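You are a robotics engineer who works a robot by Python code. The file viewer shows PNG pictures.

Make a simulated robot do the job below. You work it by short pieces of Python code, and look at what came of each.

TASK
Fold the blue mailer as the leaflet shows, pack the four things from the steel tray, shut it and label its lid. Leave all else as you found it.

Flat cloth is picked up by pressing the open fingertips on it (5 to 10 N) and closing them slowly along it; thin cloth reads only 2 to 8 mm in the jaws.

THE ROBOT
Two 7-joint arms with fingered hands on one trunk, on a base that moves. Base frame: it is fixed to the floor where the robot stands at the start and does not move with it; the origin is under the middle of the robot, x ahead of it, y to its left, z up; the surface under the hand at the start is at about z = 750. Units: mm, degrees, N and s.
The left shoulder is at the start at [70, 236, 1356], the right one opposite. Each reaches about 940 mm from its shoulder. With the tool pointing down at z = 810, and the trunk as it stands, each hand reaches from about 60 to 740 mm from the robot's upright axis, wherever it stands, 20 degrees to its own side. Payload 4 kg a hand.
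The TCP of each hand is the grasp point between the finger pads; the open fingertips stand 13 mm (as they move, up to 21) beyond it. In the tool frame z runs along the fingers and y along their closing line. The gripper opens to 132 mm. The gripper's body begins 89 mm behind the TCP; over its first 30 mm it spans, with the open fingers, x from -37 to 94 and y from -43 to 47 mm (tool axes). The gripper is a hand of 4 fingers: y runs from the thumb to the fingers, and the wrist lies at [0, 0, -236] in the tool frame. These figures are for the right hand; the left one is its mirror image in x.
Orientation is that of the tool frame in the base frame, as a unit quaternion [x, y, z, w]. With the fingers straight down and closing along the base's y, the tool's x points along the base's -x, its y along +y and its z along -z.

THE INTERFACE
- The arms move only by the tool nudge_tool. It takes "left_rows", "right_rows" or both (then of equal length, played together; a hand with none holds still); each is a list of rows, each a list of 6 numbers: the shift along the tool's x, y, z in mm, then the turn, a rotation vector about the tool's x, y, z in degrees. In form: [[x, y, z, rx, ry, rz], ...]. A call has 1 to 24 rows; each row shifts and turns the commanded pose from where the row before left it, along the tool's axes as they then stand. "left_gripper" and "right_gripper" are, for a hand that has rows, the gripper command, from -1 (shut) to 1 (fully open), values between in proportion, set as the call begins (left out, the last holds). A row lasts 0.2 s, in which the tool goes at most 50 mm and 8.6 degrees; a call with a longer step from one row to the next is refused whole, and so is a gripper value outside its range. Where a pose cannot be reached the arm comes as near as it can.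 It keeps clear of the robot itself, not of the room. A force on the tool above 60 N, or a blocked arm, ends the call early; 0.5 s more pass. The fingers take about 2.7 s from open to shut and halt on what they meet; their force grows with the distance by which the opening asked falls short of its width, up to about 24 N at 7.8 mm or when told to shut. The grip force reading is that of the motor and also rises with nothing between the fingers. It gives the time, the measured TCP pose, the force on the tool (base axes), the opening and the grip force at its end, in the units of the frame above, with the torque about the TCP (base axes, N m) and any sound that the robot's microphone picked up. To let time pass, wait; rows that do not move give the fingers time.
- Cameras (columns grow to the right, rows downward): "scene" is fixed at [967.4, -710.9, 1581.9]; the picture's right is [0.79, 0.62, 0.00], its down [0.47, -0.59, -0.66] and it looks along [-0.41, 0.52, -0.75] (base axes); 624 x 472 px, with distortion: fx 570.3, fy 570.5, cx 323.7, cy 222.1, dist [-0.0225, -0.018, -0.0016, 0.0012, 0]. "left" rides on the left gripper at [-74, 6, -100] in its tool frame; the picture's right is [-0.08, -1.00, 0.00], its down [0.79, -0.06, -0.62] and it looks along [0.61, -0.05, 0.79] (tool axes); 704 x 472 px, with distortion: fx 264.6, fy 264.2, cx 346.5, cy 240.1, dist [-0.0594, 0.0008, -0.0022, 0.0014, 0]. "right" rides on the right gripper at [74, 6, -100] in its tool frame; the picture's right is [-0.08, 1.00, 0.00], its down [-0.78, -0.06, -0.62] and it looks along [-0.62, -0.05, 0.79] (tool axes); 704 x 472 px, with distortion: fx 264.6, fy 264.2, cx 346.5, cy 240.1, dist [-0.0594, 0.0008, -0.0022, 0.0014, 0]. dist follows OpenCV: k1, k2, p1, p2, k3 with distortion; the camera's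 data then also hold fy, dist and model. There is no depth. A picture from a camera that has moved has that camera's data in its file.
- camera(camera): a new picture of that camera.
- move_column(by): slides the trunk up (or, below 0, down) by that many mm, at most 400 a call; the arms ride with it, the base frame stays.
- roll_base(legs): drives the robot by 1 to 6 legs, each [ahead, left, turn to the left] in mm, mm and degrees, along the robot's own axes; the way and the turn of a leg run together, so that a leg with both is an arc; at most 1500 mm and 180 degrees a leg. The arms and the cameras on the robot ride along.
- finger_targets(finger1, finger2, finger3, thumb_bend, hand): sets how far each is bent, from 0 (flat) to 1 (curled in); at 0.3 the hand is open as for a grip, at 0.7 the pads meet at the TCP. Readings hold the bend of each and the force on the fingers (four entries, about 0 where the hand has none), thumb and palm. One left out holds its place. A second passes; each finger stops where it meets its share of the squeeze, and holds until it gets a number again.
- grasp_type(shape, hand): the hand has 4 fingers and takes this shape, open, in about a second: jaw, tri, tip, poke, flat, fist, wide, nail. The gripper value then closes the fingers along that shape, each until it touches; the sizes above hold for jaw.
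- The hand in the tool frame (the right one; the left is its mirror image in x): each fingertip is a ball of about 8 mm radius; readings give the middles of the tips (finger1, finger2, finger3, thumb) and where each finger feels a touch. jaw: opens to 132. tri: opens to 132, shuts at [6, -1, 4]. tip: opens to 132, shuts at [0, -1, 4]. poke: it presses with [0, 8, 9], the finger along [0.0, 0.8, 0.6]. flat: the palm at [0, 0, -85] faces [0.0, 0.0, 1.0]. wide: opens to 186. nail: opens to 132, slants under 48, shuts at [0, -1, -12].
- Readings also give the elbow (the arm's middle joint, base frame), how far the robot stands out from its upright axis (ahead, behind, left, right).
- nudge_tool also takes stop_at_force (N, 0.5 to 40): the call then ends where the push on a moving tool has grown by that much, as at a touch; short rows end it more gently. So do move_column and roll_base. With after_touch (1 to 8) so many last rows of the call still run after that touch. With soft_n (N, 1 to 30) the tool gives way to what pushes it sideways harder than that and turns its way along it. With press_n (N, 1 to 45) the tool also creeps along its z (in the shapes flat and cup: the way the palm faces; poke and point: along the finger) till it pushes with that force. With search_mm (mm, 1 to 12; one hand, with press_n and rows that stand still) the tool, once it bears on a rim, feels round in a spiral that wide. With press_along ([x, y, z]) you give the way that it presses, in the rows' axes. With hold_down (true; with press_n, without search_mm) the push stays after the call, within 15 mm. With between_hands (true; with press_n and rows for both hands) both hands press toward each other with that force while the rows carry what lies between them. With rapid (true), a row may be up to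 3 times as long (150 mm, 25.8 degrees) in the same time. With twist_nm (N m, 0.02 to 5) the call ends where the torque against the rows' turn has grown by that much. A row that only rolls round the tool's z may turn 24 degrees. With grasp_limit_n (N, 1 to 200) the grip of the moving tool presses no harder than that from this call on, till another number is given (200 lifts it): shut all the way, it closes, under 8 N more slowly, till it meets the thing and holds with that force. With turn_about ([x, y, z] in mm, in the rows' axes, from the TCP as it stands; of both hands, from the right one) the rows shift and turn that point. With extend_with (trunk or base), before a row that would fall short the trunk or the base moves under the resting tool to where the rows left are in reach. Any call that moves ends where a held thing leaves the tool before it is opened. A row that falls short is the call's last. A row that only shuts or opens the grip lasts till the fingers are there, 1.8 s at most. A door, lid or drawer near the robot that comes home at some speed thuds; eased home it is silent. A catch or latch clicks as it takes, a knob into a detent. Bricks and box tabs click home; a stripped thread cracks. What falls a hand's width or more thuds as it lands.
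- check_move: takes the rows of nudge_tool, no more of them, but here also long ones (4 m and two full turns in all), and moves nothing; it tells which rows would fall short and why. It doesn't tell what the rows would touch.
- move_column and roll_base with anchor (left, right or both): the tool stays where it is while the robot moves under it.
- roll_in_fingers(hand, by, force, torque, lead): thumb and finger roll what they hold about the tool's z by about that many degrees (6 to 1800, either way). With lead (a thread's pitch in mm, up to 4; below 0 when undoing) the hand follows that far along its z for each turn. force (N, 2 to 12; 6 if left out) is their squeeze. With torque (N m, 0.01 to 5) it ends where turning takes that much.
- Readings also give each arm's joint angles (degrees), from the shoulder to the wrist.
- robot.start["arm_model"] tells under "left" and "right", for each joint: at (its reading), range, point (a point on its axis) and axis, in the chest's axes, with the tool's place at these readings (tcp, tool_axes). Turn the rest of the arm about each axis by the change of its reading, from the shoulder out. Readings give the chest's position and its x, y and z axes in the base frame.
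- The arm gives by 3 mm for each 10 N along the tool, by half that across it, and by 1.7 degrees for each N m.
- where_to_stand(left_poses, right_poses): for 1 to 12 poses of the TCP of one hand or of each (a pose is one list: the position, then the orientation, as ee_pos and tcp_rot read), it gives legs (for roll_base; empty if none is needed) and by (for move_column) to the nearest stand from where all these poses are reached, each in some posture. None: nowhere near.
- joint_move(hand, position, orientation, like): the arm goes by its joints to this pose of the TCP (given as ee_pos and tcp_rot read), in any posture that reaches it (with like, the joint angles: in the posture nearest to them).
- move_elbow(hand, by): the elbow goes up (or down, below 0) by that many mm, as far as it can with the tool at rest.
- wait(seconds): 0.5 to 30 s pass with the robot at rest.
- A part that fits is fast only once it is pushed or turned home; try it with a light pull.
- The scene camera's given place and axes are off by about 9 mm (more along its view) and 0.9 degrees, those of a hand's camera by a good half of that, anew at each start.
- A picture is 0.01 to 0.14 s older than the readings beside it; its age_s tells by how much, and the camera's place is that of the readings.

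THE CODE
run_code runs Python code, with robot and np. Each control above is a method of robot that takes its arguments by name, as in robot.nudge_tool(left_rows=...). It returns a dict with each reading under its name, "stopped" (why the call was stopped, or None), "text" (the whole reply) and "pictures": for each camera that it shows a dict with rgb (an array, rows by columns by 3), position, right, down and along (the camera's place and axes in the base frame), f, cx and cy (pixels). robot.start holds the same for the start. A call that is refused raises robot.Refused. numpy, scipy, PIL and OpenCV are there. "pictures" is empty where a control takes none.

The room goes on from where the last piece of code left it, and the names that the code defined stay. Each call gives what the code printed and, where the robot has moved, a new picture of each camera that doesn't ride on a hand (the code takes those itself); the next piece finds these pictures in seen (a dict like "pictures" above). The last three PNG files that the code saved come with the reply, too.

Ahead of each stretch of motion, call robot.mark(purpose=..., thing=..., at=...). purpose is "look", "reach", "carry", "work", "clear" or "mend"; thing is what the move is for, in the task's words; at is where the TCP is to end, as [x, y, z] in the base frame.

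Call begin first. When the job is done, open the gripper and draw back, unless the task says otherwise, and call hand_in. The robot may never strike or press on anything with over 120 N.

Request:
begin()

```text
The code runs in /workdir/runs/start0.
clock: 0.0
left_ee_pos: [473.7, 256.7, 895.3]
left_tcp_rot: [0.0, 1.0, 0.0, -0.001]
left_contact_force: [-0.8, 0.1, 1.0]
left_wrist_torque: [0.03, 0.02, 0.01]
left_grip_width: 131.8
left_grasp_force: 0.1
left_shape: jaw
left_bend: [0.3, 0.3, 0.3, 0.3]
left_finger forces: [0.1, 0.0, 0.1, 0.0, 0.1, 0.0]
left_fingertips: [[-22.7, 73.8, 5.2], [-0.3, 73.8, 5.8], [22.9, 73.9, 5.0], [0.3, -76.6, 4.7]]
left_joint angles: [5.3, 5.4, -3.3, 109.3, 13.7, -114.8, 80.3]
left_elbow: [135.0, 267.2, 1015.2]
right_ee_pos: [543.4, -135.9, 902.0]
right_tcp_rot: [0.0, 1.0, 0.0, 0.0]
right_contact_force: [-0.6, -0.6, 0.7]
right_wrist_torque: [-0.02, 0.03, -0.01]
right_grip_width: 131.7
right_grasp_force: 0.0
right_shape: jaw
right_bend: [0.3, 0.3, 0.3, 0.3]
right_finger forces: [0.0, 0.1, 0.1, 0.0, 0.0, 0.0]
right_fingertips: [[23.3, 74.2, 5.6], [0.2, 74.2, 4.5], [-23.2, 74.3, 5.2], [0.0, -75.0, 4.5]]
right_joint angles: [17.5, -5.5, -8.3, 93.8, -7.3, -112.0, -73.7]
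right_elbow: [206.7, -195.4, 1034.7]
trunk travel left (down, up): [-835.0, 105.0]
robot x, y, heading: [0.3, 1.6, -0.2]
stands out: [593.0, 288.0, 340.0, 298.0]
chest position: [4.2, 1.3, 1356.0]
chest axes: [[1.0, 0.0, -0.0028], [0.0, 1.0, -0.0004], [0.0028, 0.0004, 1.0]]
at 0 s; pictures: scene
```

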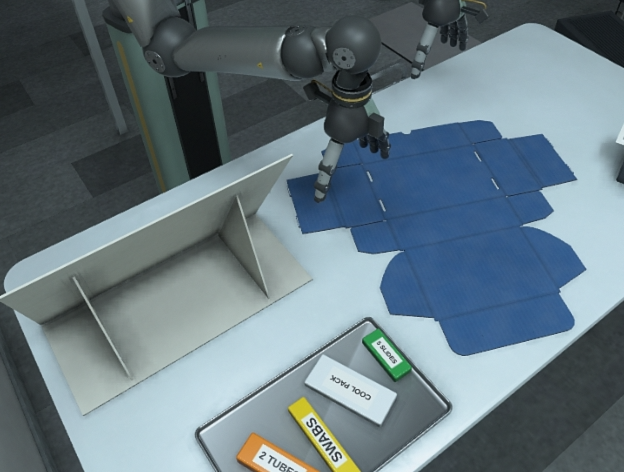

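```python
from PIL import Image
import cv2, os, json
print(robot.start.keys())
print(robot.start['arm_model'])
def cam(n):
    r = robot.camera(camera=n)
    return r['pictures'][n]
P={}
for n in ['scene','left','right']:
    P[n]=cam(n)
    print(n,{k:v for k,v in P[n].items() if k!='rgb'})
    im=Image.fromarray(P[n]['rgb']); im.resize((im.width*2,im.height*2),Image.LANCZOS).save(f'{n}0.png')
```

```text
dict_keys(['stopped', 'text', 'clock', 'left_ee_pos', 'left_tcp_rot', 'left_contact_force', 'left_wrist_torque', 'left_grip_width', 'left_grasp_force', 'left_shape', 'left_bend', 'left_finger forces', 'left_fingertips', 'left_joint angles', 'left_elbow', 'right_ee_pos', 'right_tcp_rot', 'right_contact_force', 'right_wrist_torque', 'right_grip_width', 'right_grasp_force', 'right_shape', 'right_bend', 'right_finger forces', 'right_fingertips', 'right_joint angles', 'right_elbow', 'trunk travel left (down, up)', 'robot x, y, heading', 'stands out', 'chest position', 'chest axes', 'pictures', 'arm_model'])
{'left': {'at': [5.29, 5.45, -3.33, 109.32, 13.72, -114.83, 80.34], 'range': [[-66.0, 170.0], [-23.0, 147.0], [-147.0, 147.0], [2.0, 144.0], [-84.0, 84.0], [-115.0, 115.0], [-172.0, 172.0]], 'point': [[66.2, 161.7, 0.5], [66.2, 234.9, 0.6], [76.0, 244.8, -102.7], [130.2, 266.2, -340.8], [397.5, 244.3, -253.8], [467.5, 256.2, -220.5], [467.8, 256.3, -275.5]], 'axis': [[0.0, -1.0, -0.0004], [0.9955, 0.0, 0.095], [-0.0945, -0.0954, 0.9909], [-0.0488, -0.9938, -0.1003], [-0.4182, -0.0708, 0.9056], [0.1678, -0.9858, 0.0004], [-0.0047, -0.0004, 1.0]], 'slides': [False, False, False, False, False, False, False], 'tcp': [468.7, 256.3, -456.8], 'tool_axes': [[-1.0, 0.0, -0.0047], [0.0, 1.0, 0.0004], [0.0047, 0.0004, -1.0]]}, 'right': {'at': [17.52, -5.5, -8.28, 93.75, -7.3, -111.96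, -73.67], 'range': [[-66.0, 170.0], [-23.0, 147.0], [-147.0, 147.0], [2.0, 144.0], [-84.0, 84.0], [-115.0, 115.0], [-172.0, 172.0]], 'point': [[66.2, -162.9, 0.4], [66.2, -236.1, 0.4], [97.7, -226.1, -98.5], [200.6, -198.1, -319.2], [468.9, -156.6, -243.2], [538.6, -136.1, -213.5], [538.9, -136.1, -268.5]], 'axis': [[0.0, -1.0, -0.0004], [-0.9528, 0.0001, -0.3037], [0.3023, 0.0963, -0.9483], [0.1661, -0.985, -0.0471], [0.3631, 0.1055, -0.9258], [0.2812, -0.9597, 0.0009], [0.0045, 0.0004, -1.0]], 'slides': [False, False, False, False, False, False, False], 'tcp': [539.7, -136.0, -449.8], 'tool_axes': [[-1.0, 0.0, -0.0045], [0.0, 1.0, 0.0004], [0.0045, 0.0004, -1.0]]}}
scene {'position': array([ 967.4, -710.9, 1581.9]), 'right': array([0.7853, 0.6191, 0.    ]), 'down': array([ 0.4662, -0.5913, -0.658 ]), 'along': array([-0.4074,  0.5167, -0.753 ]), 'f': 570.3, 'cx': 323.7, 'cy': 222.1, 'fy': 570.5, 'dist': array([-0.0225, -0.018 , -0.0016,  0.0012,  0.    ]), 'model': 'radial', 'age_s': 0.05}
left {'position': array([547.1, 264.7, 995.9]), 'right': array([ 0.0761, -0.9971,  0.0015]), 'down': array([-0.7843, -0.059 ,  0.6175]), 'along': array([-0.6156, -0.0482, -0.7865]), 'f': 264.6, 'cx': 346.5, 'cy': 240.1, 'fy': 264.2, 'dist': array([-0.0594,  0.0008, -0.0022,  0.0014,  0.    ]), 'model': 'radial', 'age_s': 0.052}
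right {'position': array([ 471.3, -130.4, 1003.3]), 'right': array([ 7.860e-02,  9.969e-01, -7.000e-04]), 'down': array([ 0.7848, -0.0614,  0.6166]), 'along': array([ 0.6147, -0.049 , -0.7873]), 'f': 264.6, 'cx': 346.5, 'cy': 240.1, 'fy': 264.2, 'dist': array([-0.0594,  0.0008, -0.0022,  0.0014,  0.    ]), 'model': 'radial', 'age_s': 0.04}
at 0 s; pictures: scene0.png, left0.png, right0.png
```

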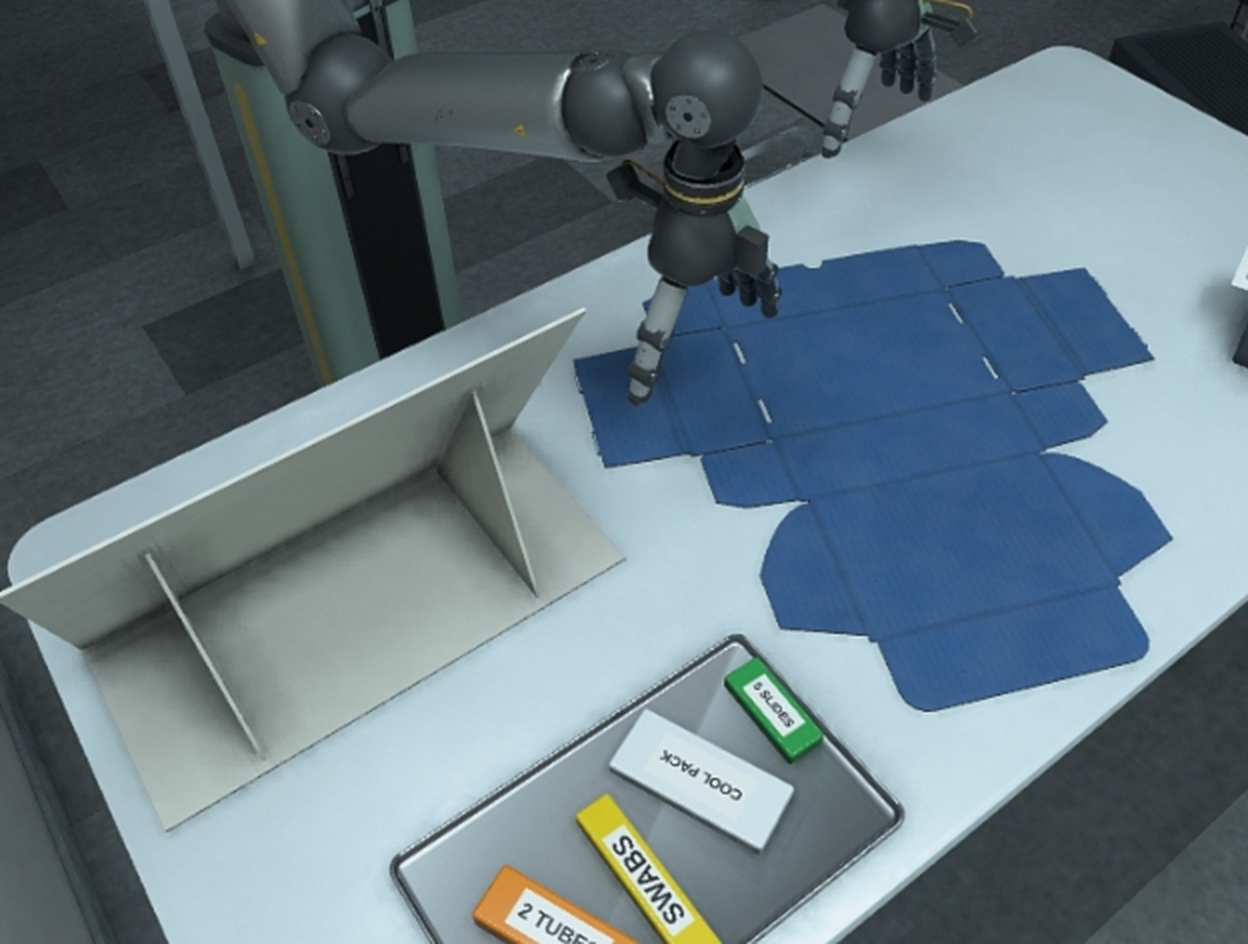

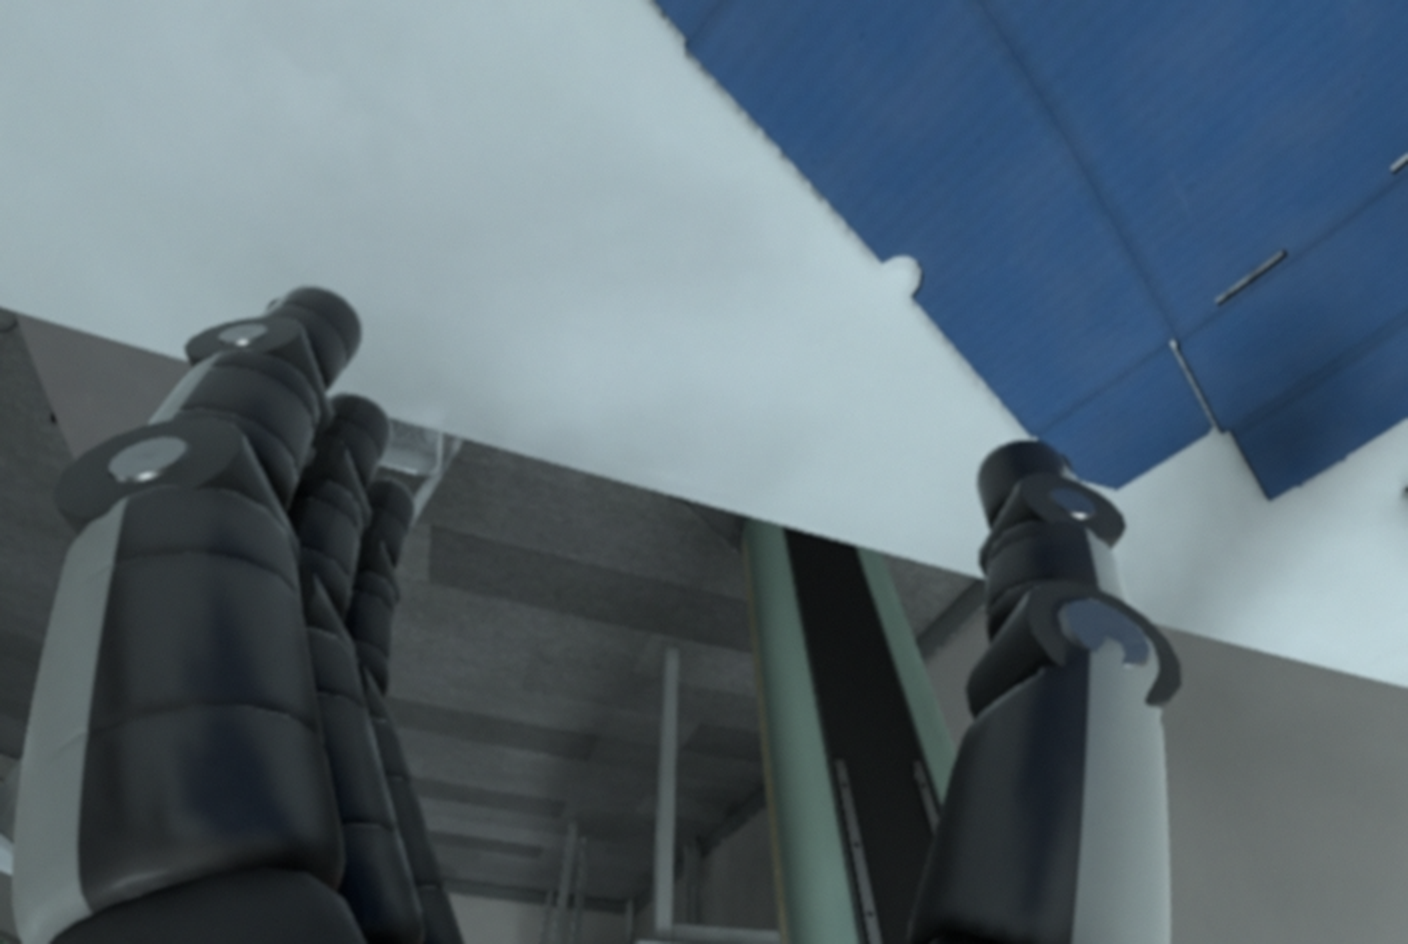

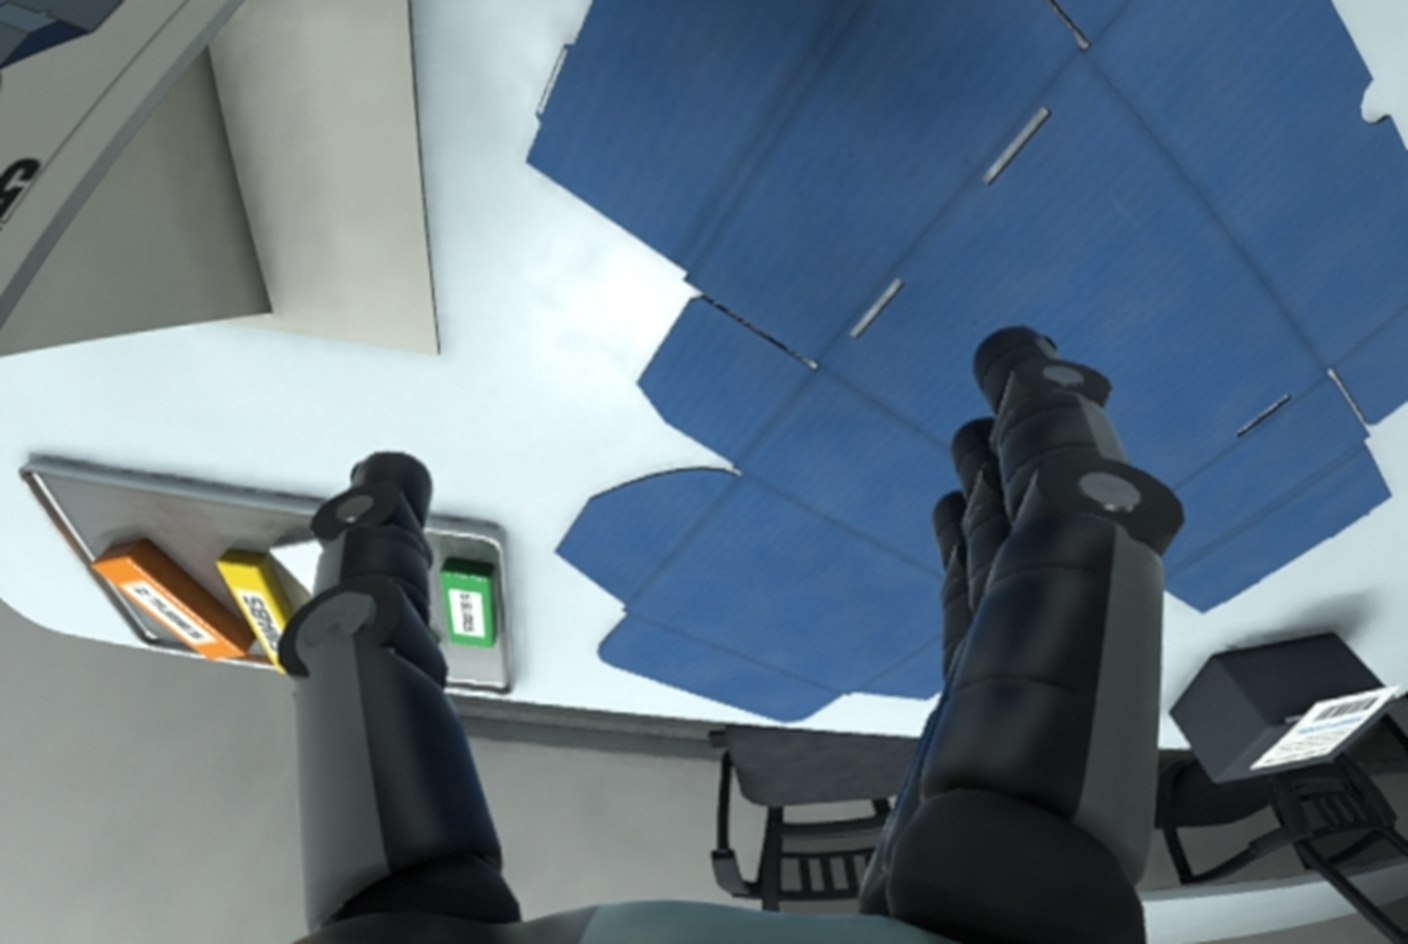

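```python
from scipy.spatial.transform import Rotation as Rot, Slerp
np.set_printoptions(precision=1, suppress=True, linewidth=160)
def Kof(p): return np.array([[p['f'],0,p['cx']],[0,p.get('fy',p['f']),p['cy']],[0,0,1.]])
def Rof(p):
    M=np.array([p['right'],p['down'],p['along']]); U,S,V=np.linalg.svd(M); return U@V
def proj(p,X):
    X=np.atleast_2d(np.array(X,float)); c=(X-p['position'])@Rof(p).T
    x=c[:,0]/c[:,2]; y=c[:,1]/c[:,2]; k1,k2,p1,p2,k3=p['dist']; r2=x*x+y*y
    rad=1+k1*r2+k2*r2*r2+k3*r2**3
    xd=x*rad+2*p1*x*y+p2*(r2+2*x*x); yd=y*rad+p1*(r2+2*y*y)+2*p2*x*y
    uv=np.c_[p['f']*xd+p['cx'],p['fy']*yd+p['cy']]
    uv[(c[:,2]<=1)|(r2>4.5)]=-1e4
    return uv
def ray(p,uv):
    uv=np.atleast_2d(np.array(uv,float))
    n=cv2.undistortPointsIter(uv.reshape(-1,1,2),Kof(p),np.array(p['dist']),None,None,(3,50,1e-9)).reshape(-1,2)
    d=np.c_[n,np.ones(len(n))]@Rof(p); return d/np.linalg.norm(d,axis=1)[:,None]
def unp(p,uv,z=750):
    d=ray(p,uv); t=(z-p['position'][2])/d[:,2]; return p['position']+d*t[:,None]
def tri(obs):
    A=np.zeros((3,3)); b=np.zeros(3)
    for p,uv in obs:
        d=ray(p,uv)[0]; M=np.eye(3)-np.outer(d,d); A+=M; b+=M@p['position']
    X=np.linalg.solve(A,b)
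    res=[np.linalg.norm(np.cross(X-p['position'],ray(p,uv)[0])) for p,uv in obs]
    return X,np.array(res)
def ortho(p,z=750,xr=(150,1100),yr=(-800,700),s=1.0,grid=100):
    xs=np.arange(xr[1],xr[0],-1/s); ys=np.arange(yr[1],yr[0],-1/s)
    XX,YY=np.meshgrid(xs,ys,indexing='ij')
    uv=proj(p,np.c_[XX.ravel(),YY.ravel(),np.full(XX.size,z)]).astype(np.float32)
    im=cv2.remap(p['rgb'],uv[:,0].reshape(XX.shape),uv[:,1].reshape(XX.shape),cv2.INTER_CUBIC)
    im=np.ascontiguousarray(im)
    if grid:
        ov=im.copy()
        for x in range(int(np.ceil(xr[0]/grid))*grid,xr[1],grid):
            r=int((xr[1]-x)*s); cv2.line(ov,(0,r),(im.shape[1],r),(255,255,0),1); cv2.putText(im,str(x),(2,r-2),0,0.45,(255,0,0),1); cv2.putText(ov,str(x),(2,r-2),0,0.45,(255,0,0),1)
        for y in range(int(np.ceil(yr[0]/grid))*grid,yr[1],grid):
            c=int((yr[1]-y)*s); cv2.line(ov,(c,0),(c,im.shape[0]),(255,255,0),1); cv2.putText(im,str(y),(c+2,12),0,0.45,(255,0,0),1); cv2.putText(ov,str(y),(c+2,12),0,0.45,(255,0,0),1)
        im=cv2.addWeighted(im,0.75,ov,0.25,0)
    return im
def save(a,name,s=1):
    im=Image.fromarray(a)
    if s!=1: im=im.resize((int(im.width*s),int(im.height*s)),Image.LANCZOS)
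    im.save(name)
P0=dict(P)
save(ortho(P['scene']),'o_s.png'); save(ortho(P['right']),'o_r.png'); save(ortho(P['left']),'o_l.png')
```

```text
at 0 s; pictures: o_s.png, o_r.png, o_l.png
```

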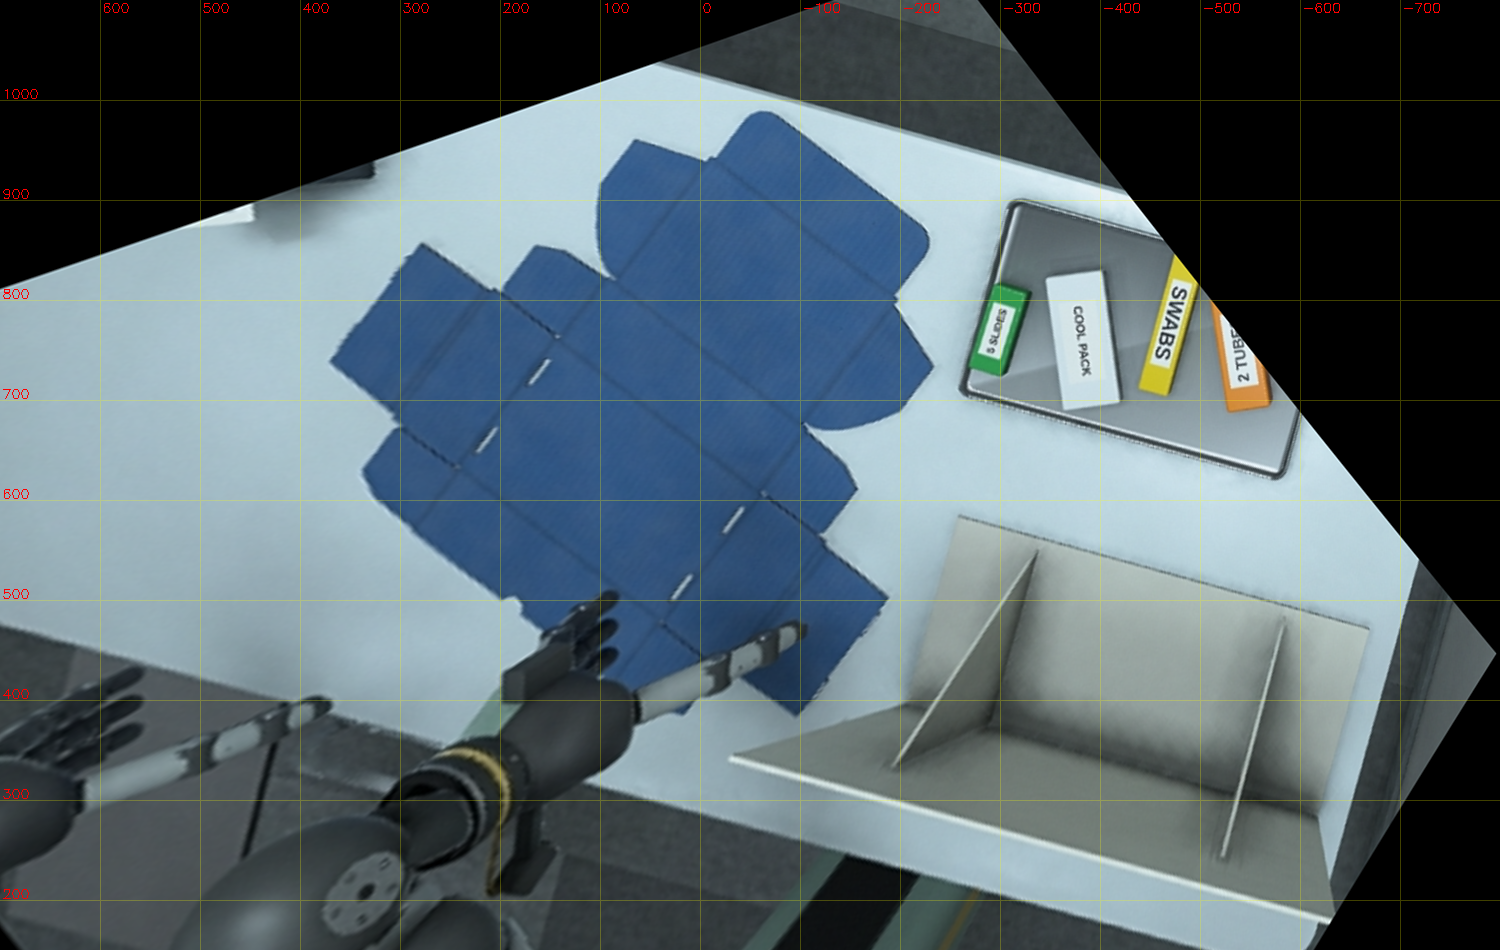

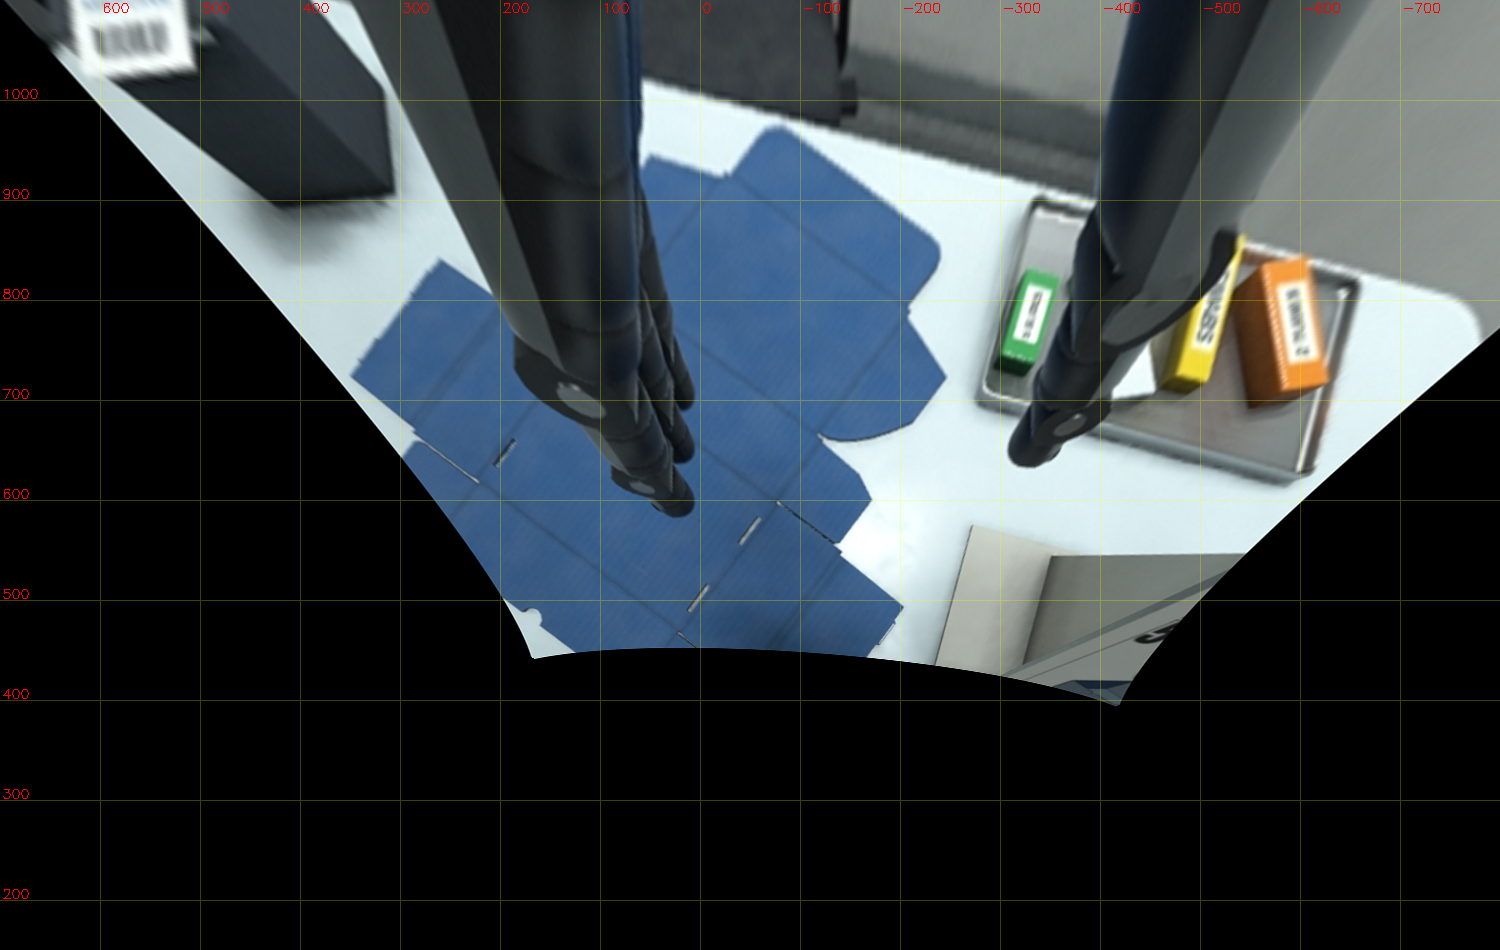

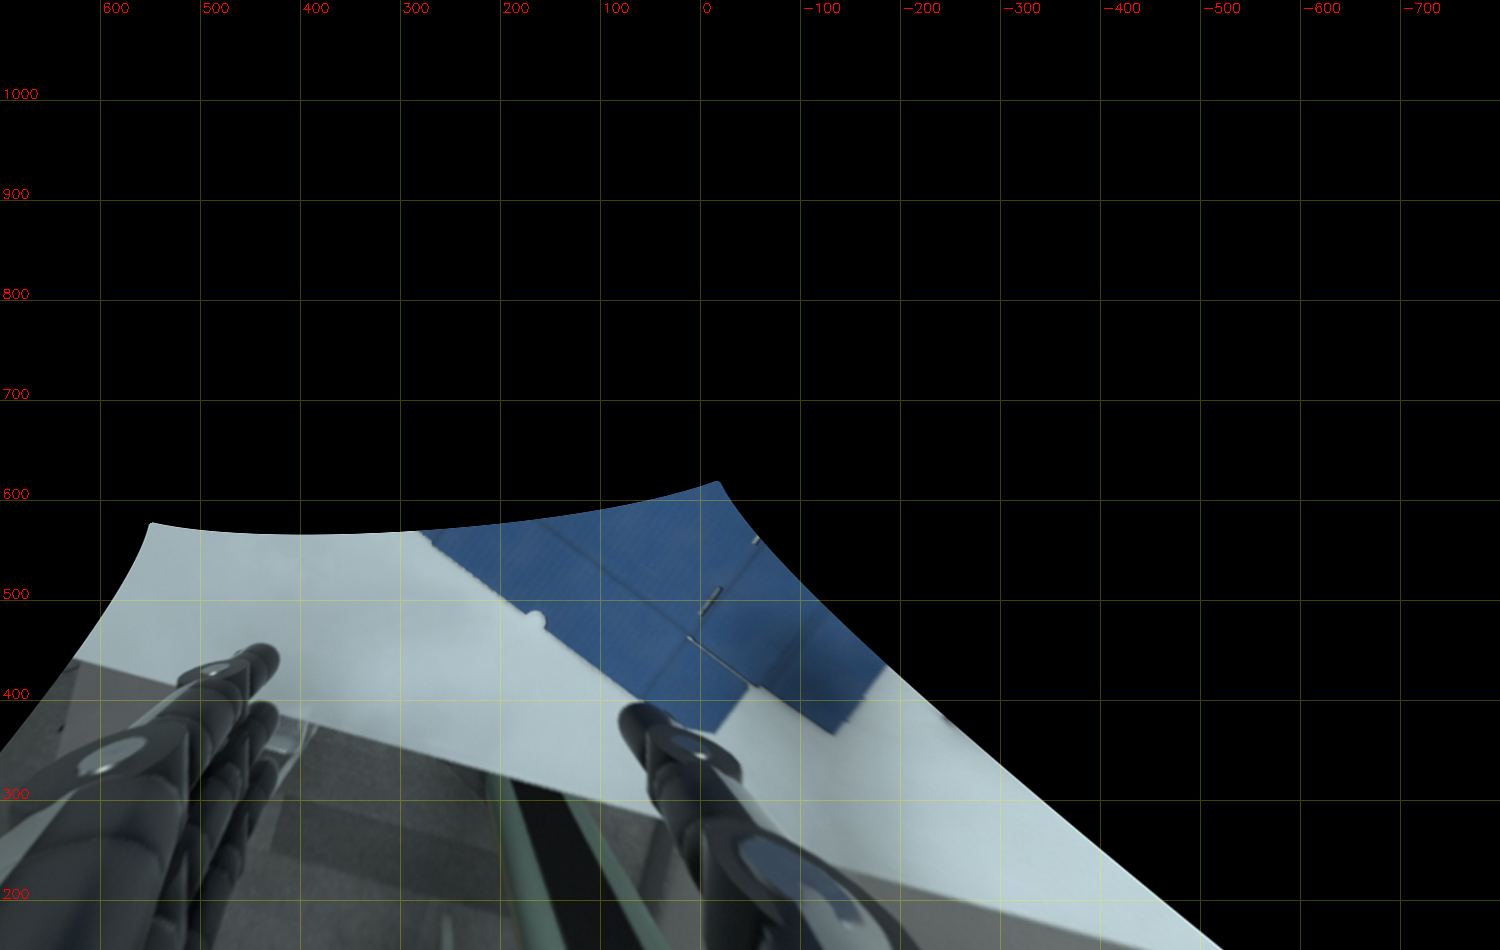

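```python
ps=P0['scene']
bl,br=unp(ps,[[257,215],[42,324]],753)
print(bl,br,np.linalg.norm(bl-br))
e=(br-bl)/np.linalg.norm(br-bl)
def hit(p,uv,X0,n):
    d=ray(p,uv)[0]; t=((X0-p['position'])@n)/(d@n); return p['position']+t*d
tl=hit(ps,[291.5,155],bl,e); tr=hit(ps,[0,297],br,e); print(tl,tr,np.linalg.norm(tl-bl))
AM=robot.start['arm_model']
def fk(h,q,full=False):
    m=AM[h]; R=np.eye(3); t=np.zeros(3); pts=[]; axs=[]
    for i in range(7):
        a=np.array(m['axis'][i]); a=a/np.linalg.norm(a); p=np.array(m['point'][i])
        pts.append(R@p+t); axs.append(R@a)
        Ri=Rot.from_rotvec(a*np.radians(q[i]-m['at'][i])).as_matrix()
        t=R@(p-Ri@p)+t; R=R@Ri
    T=R@np.array(m['tcp'])+t; Rt=R@np.array(m['tool_axes']).T
    if full: return T,Rt,np.array(pts),np.array(axs)
    return T,Rt
for h in ['left','right']:
    print(fk(h,robot.start[h+'_joint angles'],True)[2], fk(h,[0]*7,True))
c=P0['scene']['rgb']
save(c[100:370,270:600],'z1.png',4)
save(P0['right']['rgb'][0:260,230:704],'z2.png',3)
save(P0['left']['rgb'][0:280,300:704],'z3.png',3)
```

```text
[ 405.3 -208.3  753. ] [ 287.7 -615.   753. ] 423.3852890420731
[ 541.8 -247.8 1014.3] [ 427.  -655.3 1011.5] 297.50388528378863
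[[  66.2  161.7    0.5]
 [  66.2  234.9    0.6]
 [  76.   244.7 -102.7]
 [ 130.3  265.9 -340.8]
 [ 397.6  244.2 -253.8]
 [ 467.6  256.2 -220.5]
 [ 467.9  256.2 -275.5]] (array([  68.8,  235.3, -941.7]), array([[-0.,  1.,  0.],
       [ 1.,  0.,  0.],
       [ 0.,  0., -1.]]), array([[  66.2,  161.7,    0.5],
       [  66.2,  234.9,    0.6],
       [  66.4,  234.9, -103.6],
       [  98.5,  235. , -346.7],
       [  67.9,  235.1, -626.9],
       [  68.1,  235.2, -705.4],
       [  68.3,  235.3, -760.4]]), array([[ 0., -1., -0.],
       [ 1.,  0.,  0.],
       [-0., -0.,  1.],
       [ 0., -1., -0.],
       [ 1.,  0.,  0.],
       [ 0., -1., -0.],
       [-0., -0.,  1.]]))
[[  66.2 -162.9    0.4]
 [  66.2 -236.1    0.4]
 [  97.7 -226.1  -98.5]
 [ 200.5 -198.1 -319.2]
 [ 468.7 -156.5 -243.1]
 [ 538.4 -136.  -213.4]
 [ 538.7 -136.  -268.4]] (array([  68.9, -235.7, -941.9]), array([[-0.,  1.,  0.],
       [ 1.,  0.,  0.],
       [ 0.,  0., -1.]]), array([[  66.2, -162.9,    0.4],
       [  66.2, -236.1,    0.4],
       [  66.5, -236.1, -103.9],
       [  98.5, -235.9, -346.9],
       [  67.9, -235.8, -627.1],
       [  68.1, -235.8, -705.6],
       [  68.3, -235.8, -760.6]]), array([[ 0., -1., -0.],
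       [-1., -0., -0.],
       [ 0.,  0., -1.],
       [ 0., -1., -0.],
       [-1., -0., -0.],
       [ 0., -1., -0.],
       [ 0.,  0., -1.]]))
at 0 s; pictures: z1.png, z2.png, z3.png
```

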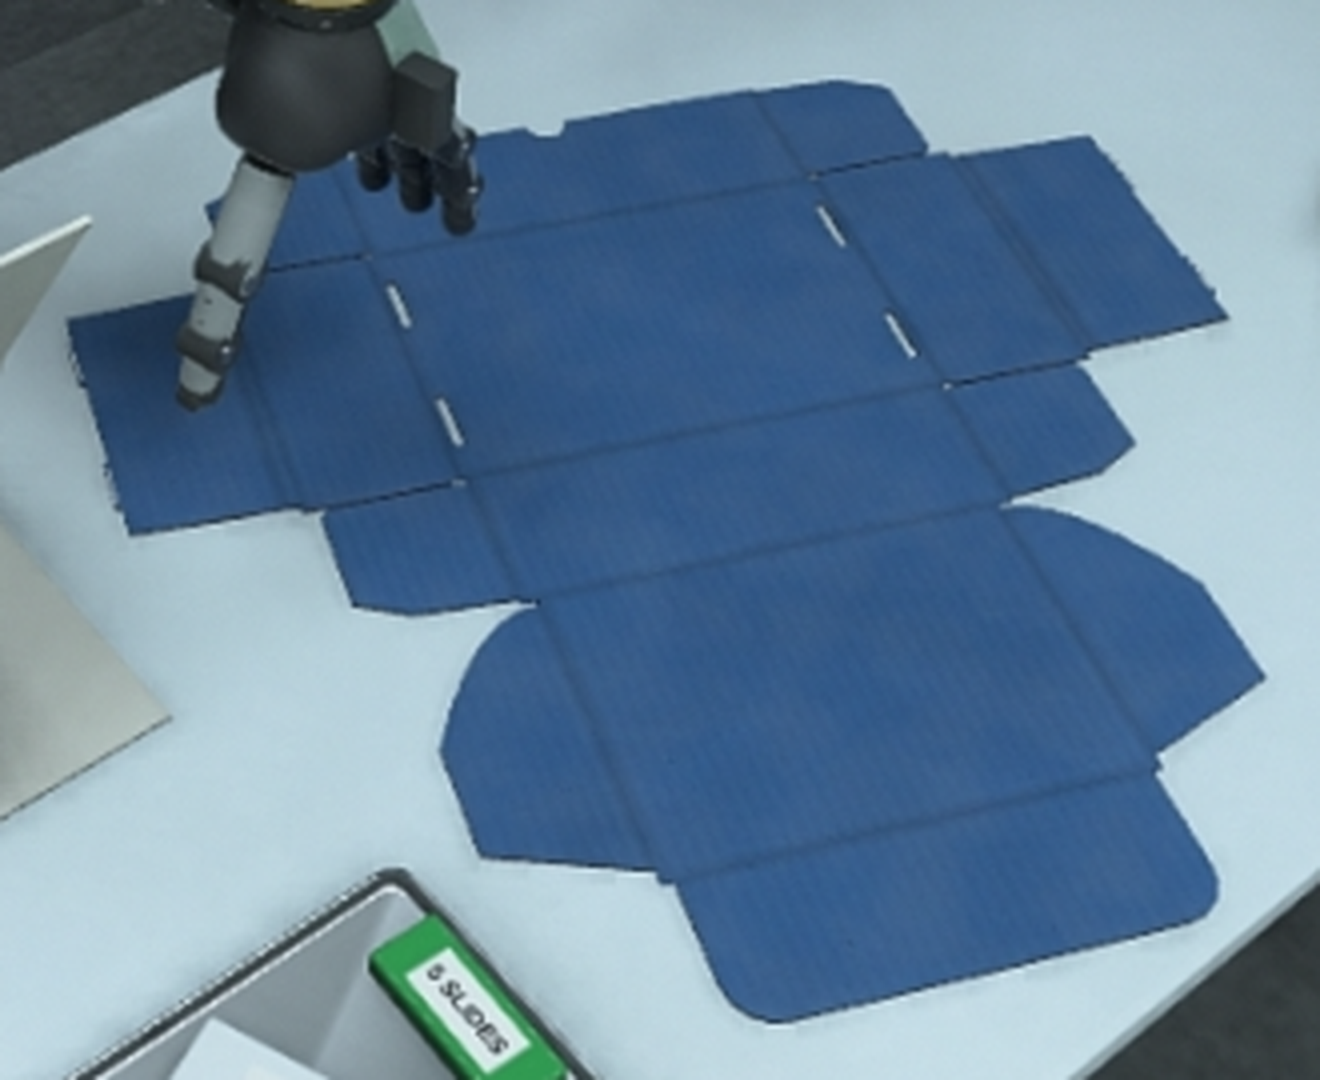

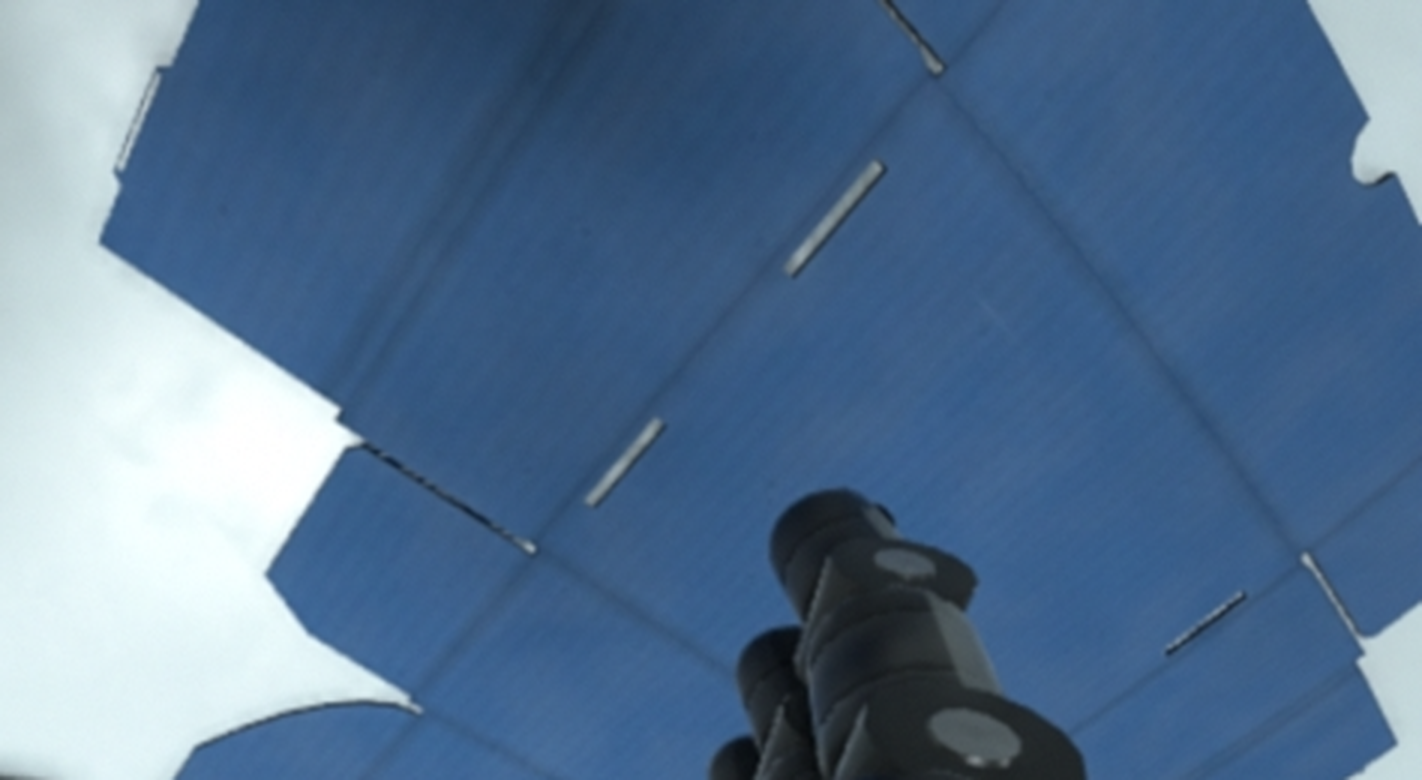

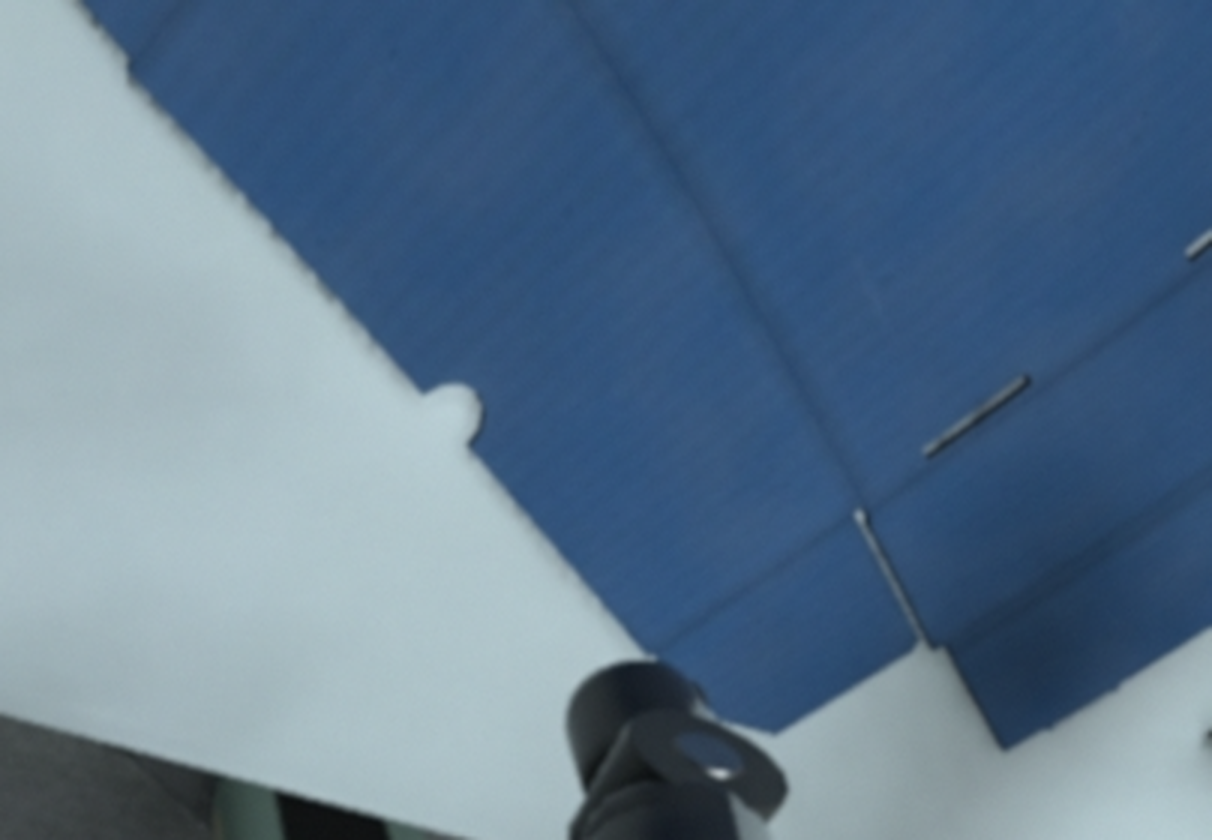

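```python
S=dict(robot.start); LOG=[]
def pose(h): return np.array(S[h+'_ee_pos'],float), Rot.from_quat(S[h+'_tcp_rot']).as_matrix()
CMD={h:pose(h) for h in ['left','right']}
def upd(r):
    S.update({k:v for k,v in r.items() if k!='pictures'}); LOG.append({k:v for k,v in r.items() if k!='pictures'}); return r
def sync(*hs):
    for h in (hs or ['left','right']): CMD[h]=pose(h)
def unit(v): v=np.array(v,float); return v/np.linalg.norm(v)
def RZY(z,y):
    z=unit(z); y=np.array(y,float); y=unit(y-(y@z)*z); return np.c_[np.cross(y,z),y,z]
def RZX(z,x):
    z=unit(z); x=np.array(x,float); x=unit(x-(x@z)*z); return np.c_[x,np.cross(z,x),z]
def rv(a,deg): return Rot.from_rotvec(unit(a)*np.radians(deg)).as_matrix()
def ang(Ra,Rb): return np.degrees(np.linalg.norm(Rot.from_matrix(Ra.T@Rb).as_rotvec()))
def lerp(a,b,t): return a[0]+(b[0]-a[0])*t, a[1]@Rot.from_rotvec(Rot.from_matrix(a[1].T@b[1]).as_rotvec()*t).as_matrix()
def nsteps(a,b,mm=45,deg=8): return max(1,int(np.ceil(max(np.linalg.norm(b[0]-a[0])/mm,ang(a[1],b[1])/deg)-1e-6)))
def interp(a,wps,mm=45,deg=8):
    out=[]
    for b in wps:
        b=(np.array(b[0],float),b[1]); n=nsteps(a,b,mm,deg); out+=[lerp(a,b,(i+1)/n) for i in range(n)]; a=b
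    return out
def torows(a,path):
    rows=[]
    for b in path:
        rows.append([float(x) for x in np.r_[a[1].T@(b[0]-a[0]),np.degrees(Rot.from_matrix(a[1].T@b[1]).as_rotvec())]]); a=b
    return rows
def chest(): return np.array(S['chest position'],float), np.array(S['chest axes'],float).T
def ik(h,p,R,q0=None,ch=None,it=80,mid=0.02):
    c,C=ch if ch is not None else chest()
    q=np.array(S[h+'_joint angles'] if q0 is None else q0,float); lim=np.array(AM[h]['range'])
    pt=C.T@(np.array(p)-c); Rt=C.T@R
    for k in range(it):
        T,Rc,pts,axs=fk(h,q,True)
        e=np.r_[(pt-T)/300,Rot.from_matrix(Rt@Rc.T).as_rotvec()]
        if np.linalg.norm(e)<1e-3: break
        J=np.r_[np.cross(axs,T-pts).T/300,axs.T]
        w=np.ones(7)
        for _ in range(3):
            Jw=J*w; dq=w*(Jw.T@np.linalg.solve(Jw@Jw.T+1e-3*np.eye(6),e))
            bad=((q>=lim[:,1]-1)&(dq>0))|((q<=lim[:,0]+1)&(dq<0))
            if not bad.any(): break
            w[bad]=0
        dq=np.degrees(dq); dq*=min(1,12/max(1e-9,np.abs(dq).max()))
        q=np.clip(q+dq,lim[:,0]+1,lim[:,1]-1)
    T,Rc,pts,axs=fk(h,q,True)
    return q,np.linalg.norm(pt-T),ang(Rc,Rt),(C@pts.T).T+c
# stand
th=np.radians(-15.5); EU=np.array([np.cos(th),np.sin(th),0]); EV=np.array([-np.sin(th),np.cos(th),0]); EZ=np.array([0,0,1.])
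T0=np.array([269,0,750.]); RT=np.c_[EU,EV,EZ]
def tb(u,v,w=0): return T0+u*EU+v*EV+w*EZ
def totb(X): return (np.array(X)-T0)@RT
stand=tb(-290,250); print(stand)
ch=(np.array([stand[0]+4,stand[1],1356]),RT)
BC=np.array([407,-445,883.])
for campos in [(200,-240,1080),(190,-260,1040),(180,-280,1020),(200,-220,1020)]:
    campos=np.array(campos,float); d=unit(BC-campos); side=unit(np.cross(EZ,d))
    z=rv(side,24)@d; R=RZY(z,side); p=campos-R@np.array([74,6,-100])
    q=S['right_joint angles']; a=(ch[0]+RT@(pose('right')[0]-chest()[0]),RT@pose('right')[1]); worst=0
    for b in interp(a,[(p,R)]):
        q,ep,er,pts=ik('right',b[0],b[1],q,ch); worst=max(worst,ep)
    print(campos,p,q,round(worst,1),pts[3],pts[5])
print(totb(unp(ps,[[530,22],[5,285]])), totb([545,90,750]))
```

```text
[ 56.4 318.4 750. ]
[ 200. -240. 1080.] [ 278.  -325.7 1034.3] [  12.6   -4.3   55.9  129.6    7.7 -104.9 -126. ] 0.0 [ 151.6   48.4 1020.5] [ 189.2 -237.7 1234.8]
[ 190. -260. 1040.] [ 277. -342. 1005.] [  23.4  -11.7   69.6  125.9    7.7  -97.3 -146.4] 0.1 [ 215.5   74.1 1043.7] [ 168.3 -249.4 1193.4]
[ 180. -280. 1020.] [ 274.3 -356.   990.9] [  33.3  -11.9   81.   122.     6.1  -96.7 -160.8] 0.2 [ 260.1   60.8 1070.3] [ 151.6 -266.6 1172. ]
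[ 200. -220. 1020.] [ 278.1 -313.7  994.9] [  22.2  -22.    68.7  131.6   16.5  -86.3 -150.9] 0.2 [ 220.8  136.  1052.8] [ 171.5 -197.8 1171. ]
[[  17.7  840.     0. ]
 [  61.  -616.1    0. ]] [241.9 160.5   0. ]
at 0 s; pictures: none, as the robot has not moved
```

```python
def show(*hs):
    for h in (hs or ['left','right']):
        p,R=pose(h)
        print(h,'tb',totb(p),'dcmd',RT.T@(p-CMD[h][0]),round(ang(R,CMD[h][1]),1),'F',RT.T@np.array(S[h+'_contact_force']),'w',S[h+'_grip_width'],'ff',S[h+'_finger forces'],'q',np.array(S[h+'_joint angles']).round(0))
    print('stopped',S.get('stopped'),'t',S['clock'])
def play(paths,quiet=False,**kw):
    """paths: dict hand-> list of absolute poses (one per row)"""
    n=max(len(v) for v in paths.values())
    paths={h:list(v)+[v[-1] if len(v) else CMD[h]]*(n-len(v)) for h,v in paths.items()}
    k=0; r=None
    while k<n:
        m=min(24,n-k)
        if n-k>24 and n-k<30: m=(n-k+1)//2
        args={h+'_rows':torows(CMD[h],v[k:k+m]) for h,v in paths.items()}
        r=upd(robot.nudge_tool(**args,**kw))
        kw={a:b for a,b in kw.items() if not a.endswith('_gripper')}
        for h,v in paths.items(): CMD[h]=v[k+m-1]
        extra=[l for l in r['text'].split('\n') if not any(l.startswith(s) for s in ['left_','right_','clock','trunk','robot x','stands','chest'])]
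        if extra and not quiet: print('>>',extra)
        if r['stopped']:
            sync(*paths.keys()); break
        k+=m
    return r
def go(mm=45,deg=8,left=None,right=None,**kw):
    w={h:v for h,v in [('left',left),('right',right)] if v is not None}
    return play({h:interp(CMD[h],v,mm,deg) for h,v in w.items()},**kw)
def mark(purpose,thing,at): robot.mark(purpose=purpose,thing=thing,at=[float(x) for x in at])
campos=np.array((190,-260,1040.)); d=unit(BC-campos); side=unit(np.cross(EZ,d))
R=RZY(rv(side,24)@d,side); p=campos-R@np.array([74,6,-100])
mark('reach','blue mailer',[544,40,902])
r=upd(robot.roll_base(legs=[[13,321,-15.3]])); print(r['text']); sync()
rows=torows(CMD['right'],interp(CMD['right'],[(p,R)]))
print(robot.check_move(right_rows=rows)['text'])
```

```text
clock: 8.0
left_ee_pos: [572.7, 430.0, 894.6]
left_tcp_rot: [0.125, 0.992, -0.001, 0.0]
left_contact_force: [0.3, 0.8, 0.4]
left_wrist_torque: [0.0, -0.01, 0.01]
left_grip_width: 131.8
left_grasp_force: 0.0
left_shape: jaw
left_bend: [0.3, 0.3, 0.3, 0.3]
left_finger forces: [0.0, 0.1, 0.0, 0.0, 0.0, 0.0]
left_fingertips: [[-22.7, 73.8, 5.2], [-0.3, 73.8, 5.8], [22.9, 73.9, 5.0], [0.3, -76.6, 4.7]]
left_joint angles: [5.4, 5.4, -3.3, 109.3, 13.7, -114.9, 80.3]
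left_elbow: [244.7, 523.2, 1013.3]
right_ee_pos: [544.4, 32.6, 903.6]
right_tcp_rot: [0.125, 0.992, -0.001, -0.001]
right_contact_force: [0.1, -0.1, 0.1]
right_wrist_torque: [-0.01, 0.03, 0.04]
right_grip_width: 131.7
right_grasp_force: 0.1
right_shape: jaw
right_bend: [0.3, 0.3, 0.3, 0.3]
right_finger forces: [0.0, 0.0, 0.0, 0.0, 0.0, 0.0]
right_fingertips: [[23.3, 74.2, 5.6], [0.2, 74.2, 4.5], [-23.2, 74.3, 5.2], [0.0, -75.0, 4.5]]
right_joint angles: [17.6, -5.5, -8.3, 93.7, -7.3, -112.0, -73.7]
right_elbow: [199.1, 56.0, 1033.6]
trunk travel left (down, up): [-835.0, 105.0]
robot x, y, heading: [48.8, 298.9, -14.5]
stands out: [594.0, 288.0, 341.0, 296.0]
chest position: [53.7, 297.1, 1355.5]
chest axes: [[0.9692, -0.2464, -0.0028], [0.2463, 0.9692, -0.0014], [0.0031, 0.0006, 1.0]]
stops so far: 1
stopped in leg 1: the robot was blocked (base on something outside, left, 0.06 m up); the commanded pose is now the measured one
every row is in reach
right fingertips at the last pose, as now bent (base frame): [[313.0, -278.0, 986.0], [327.0, -290.0, 1000.0], [341.0, -302.0, 1014.0], [230.0, -403.0, 1001.0]]
at 8 s; pictures: scene
```

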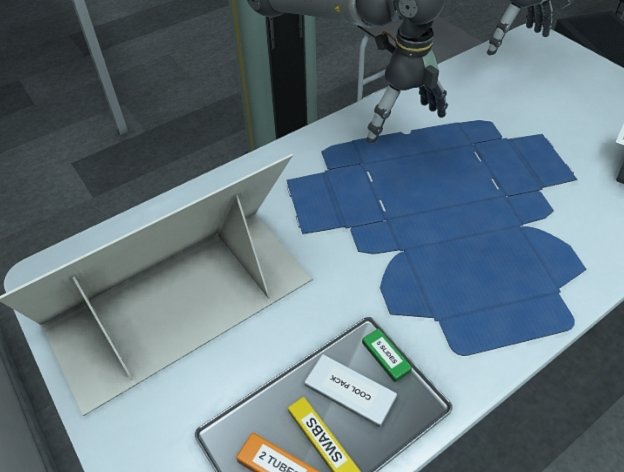

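```python
P={n:cam(n) for n in ['scene','left','right']}; P1=dict(P)
save(P['left']['rgb'],'l.png',2)
a=np.concatenate([P0['scene']['rgb'][0:160,300:624],P['scene']['rgb'][0:160,300:624]],0)
save(np.clip((a/255.)**0.6*255,0,255).astype(np.uint8),'s.png',4)
save(np.clip((P0['left']['rgb']/255.)**0.6*255,0,255).astype(np.uint8),'l0.png',2)
```

```text
at 8 s; pictures: l.png, s.png, l0.png
```

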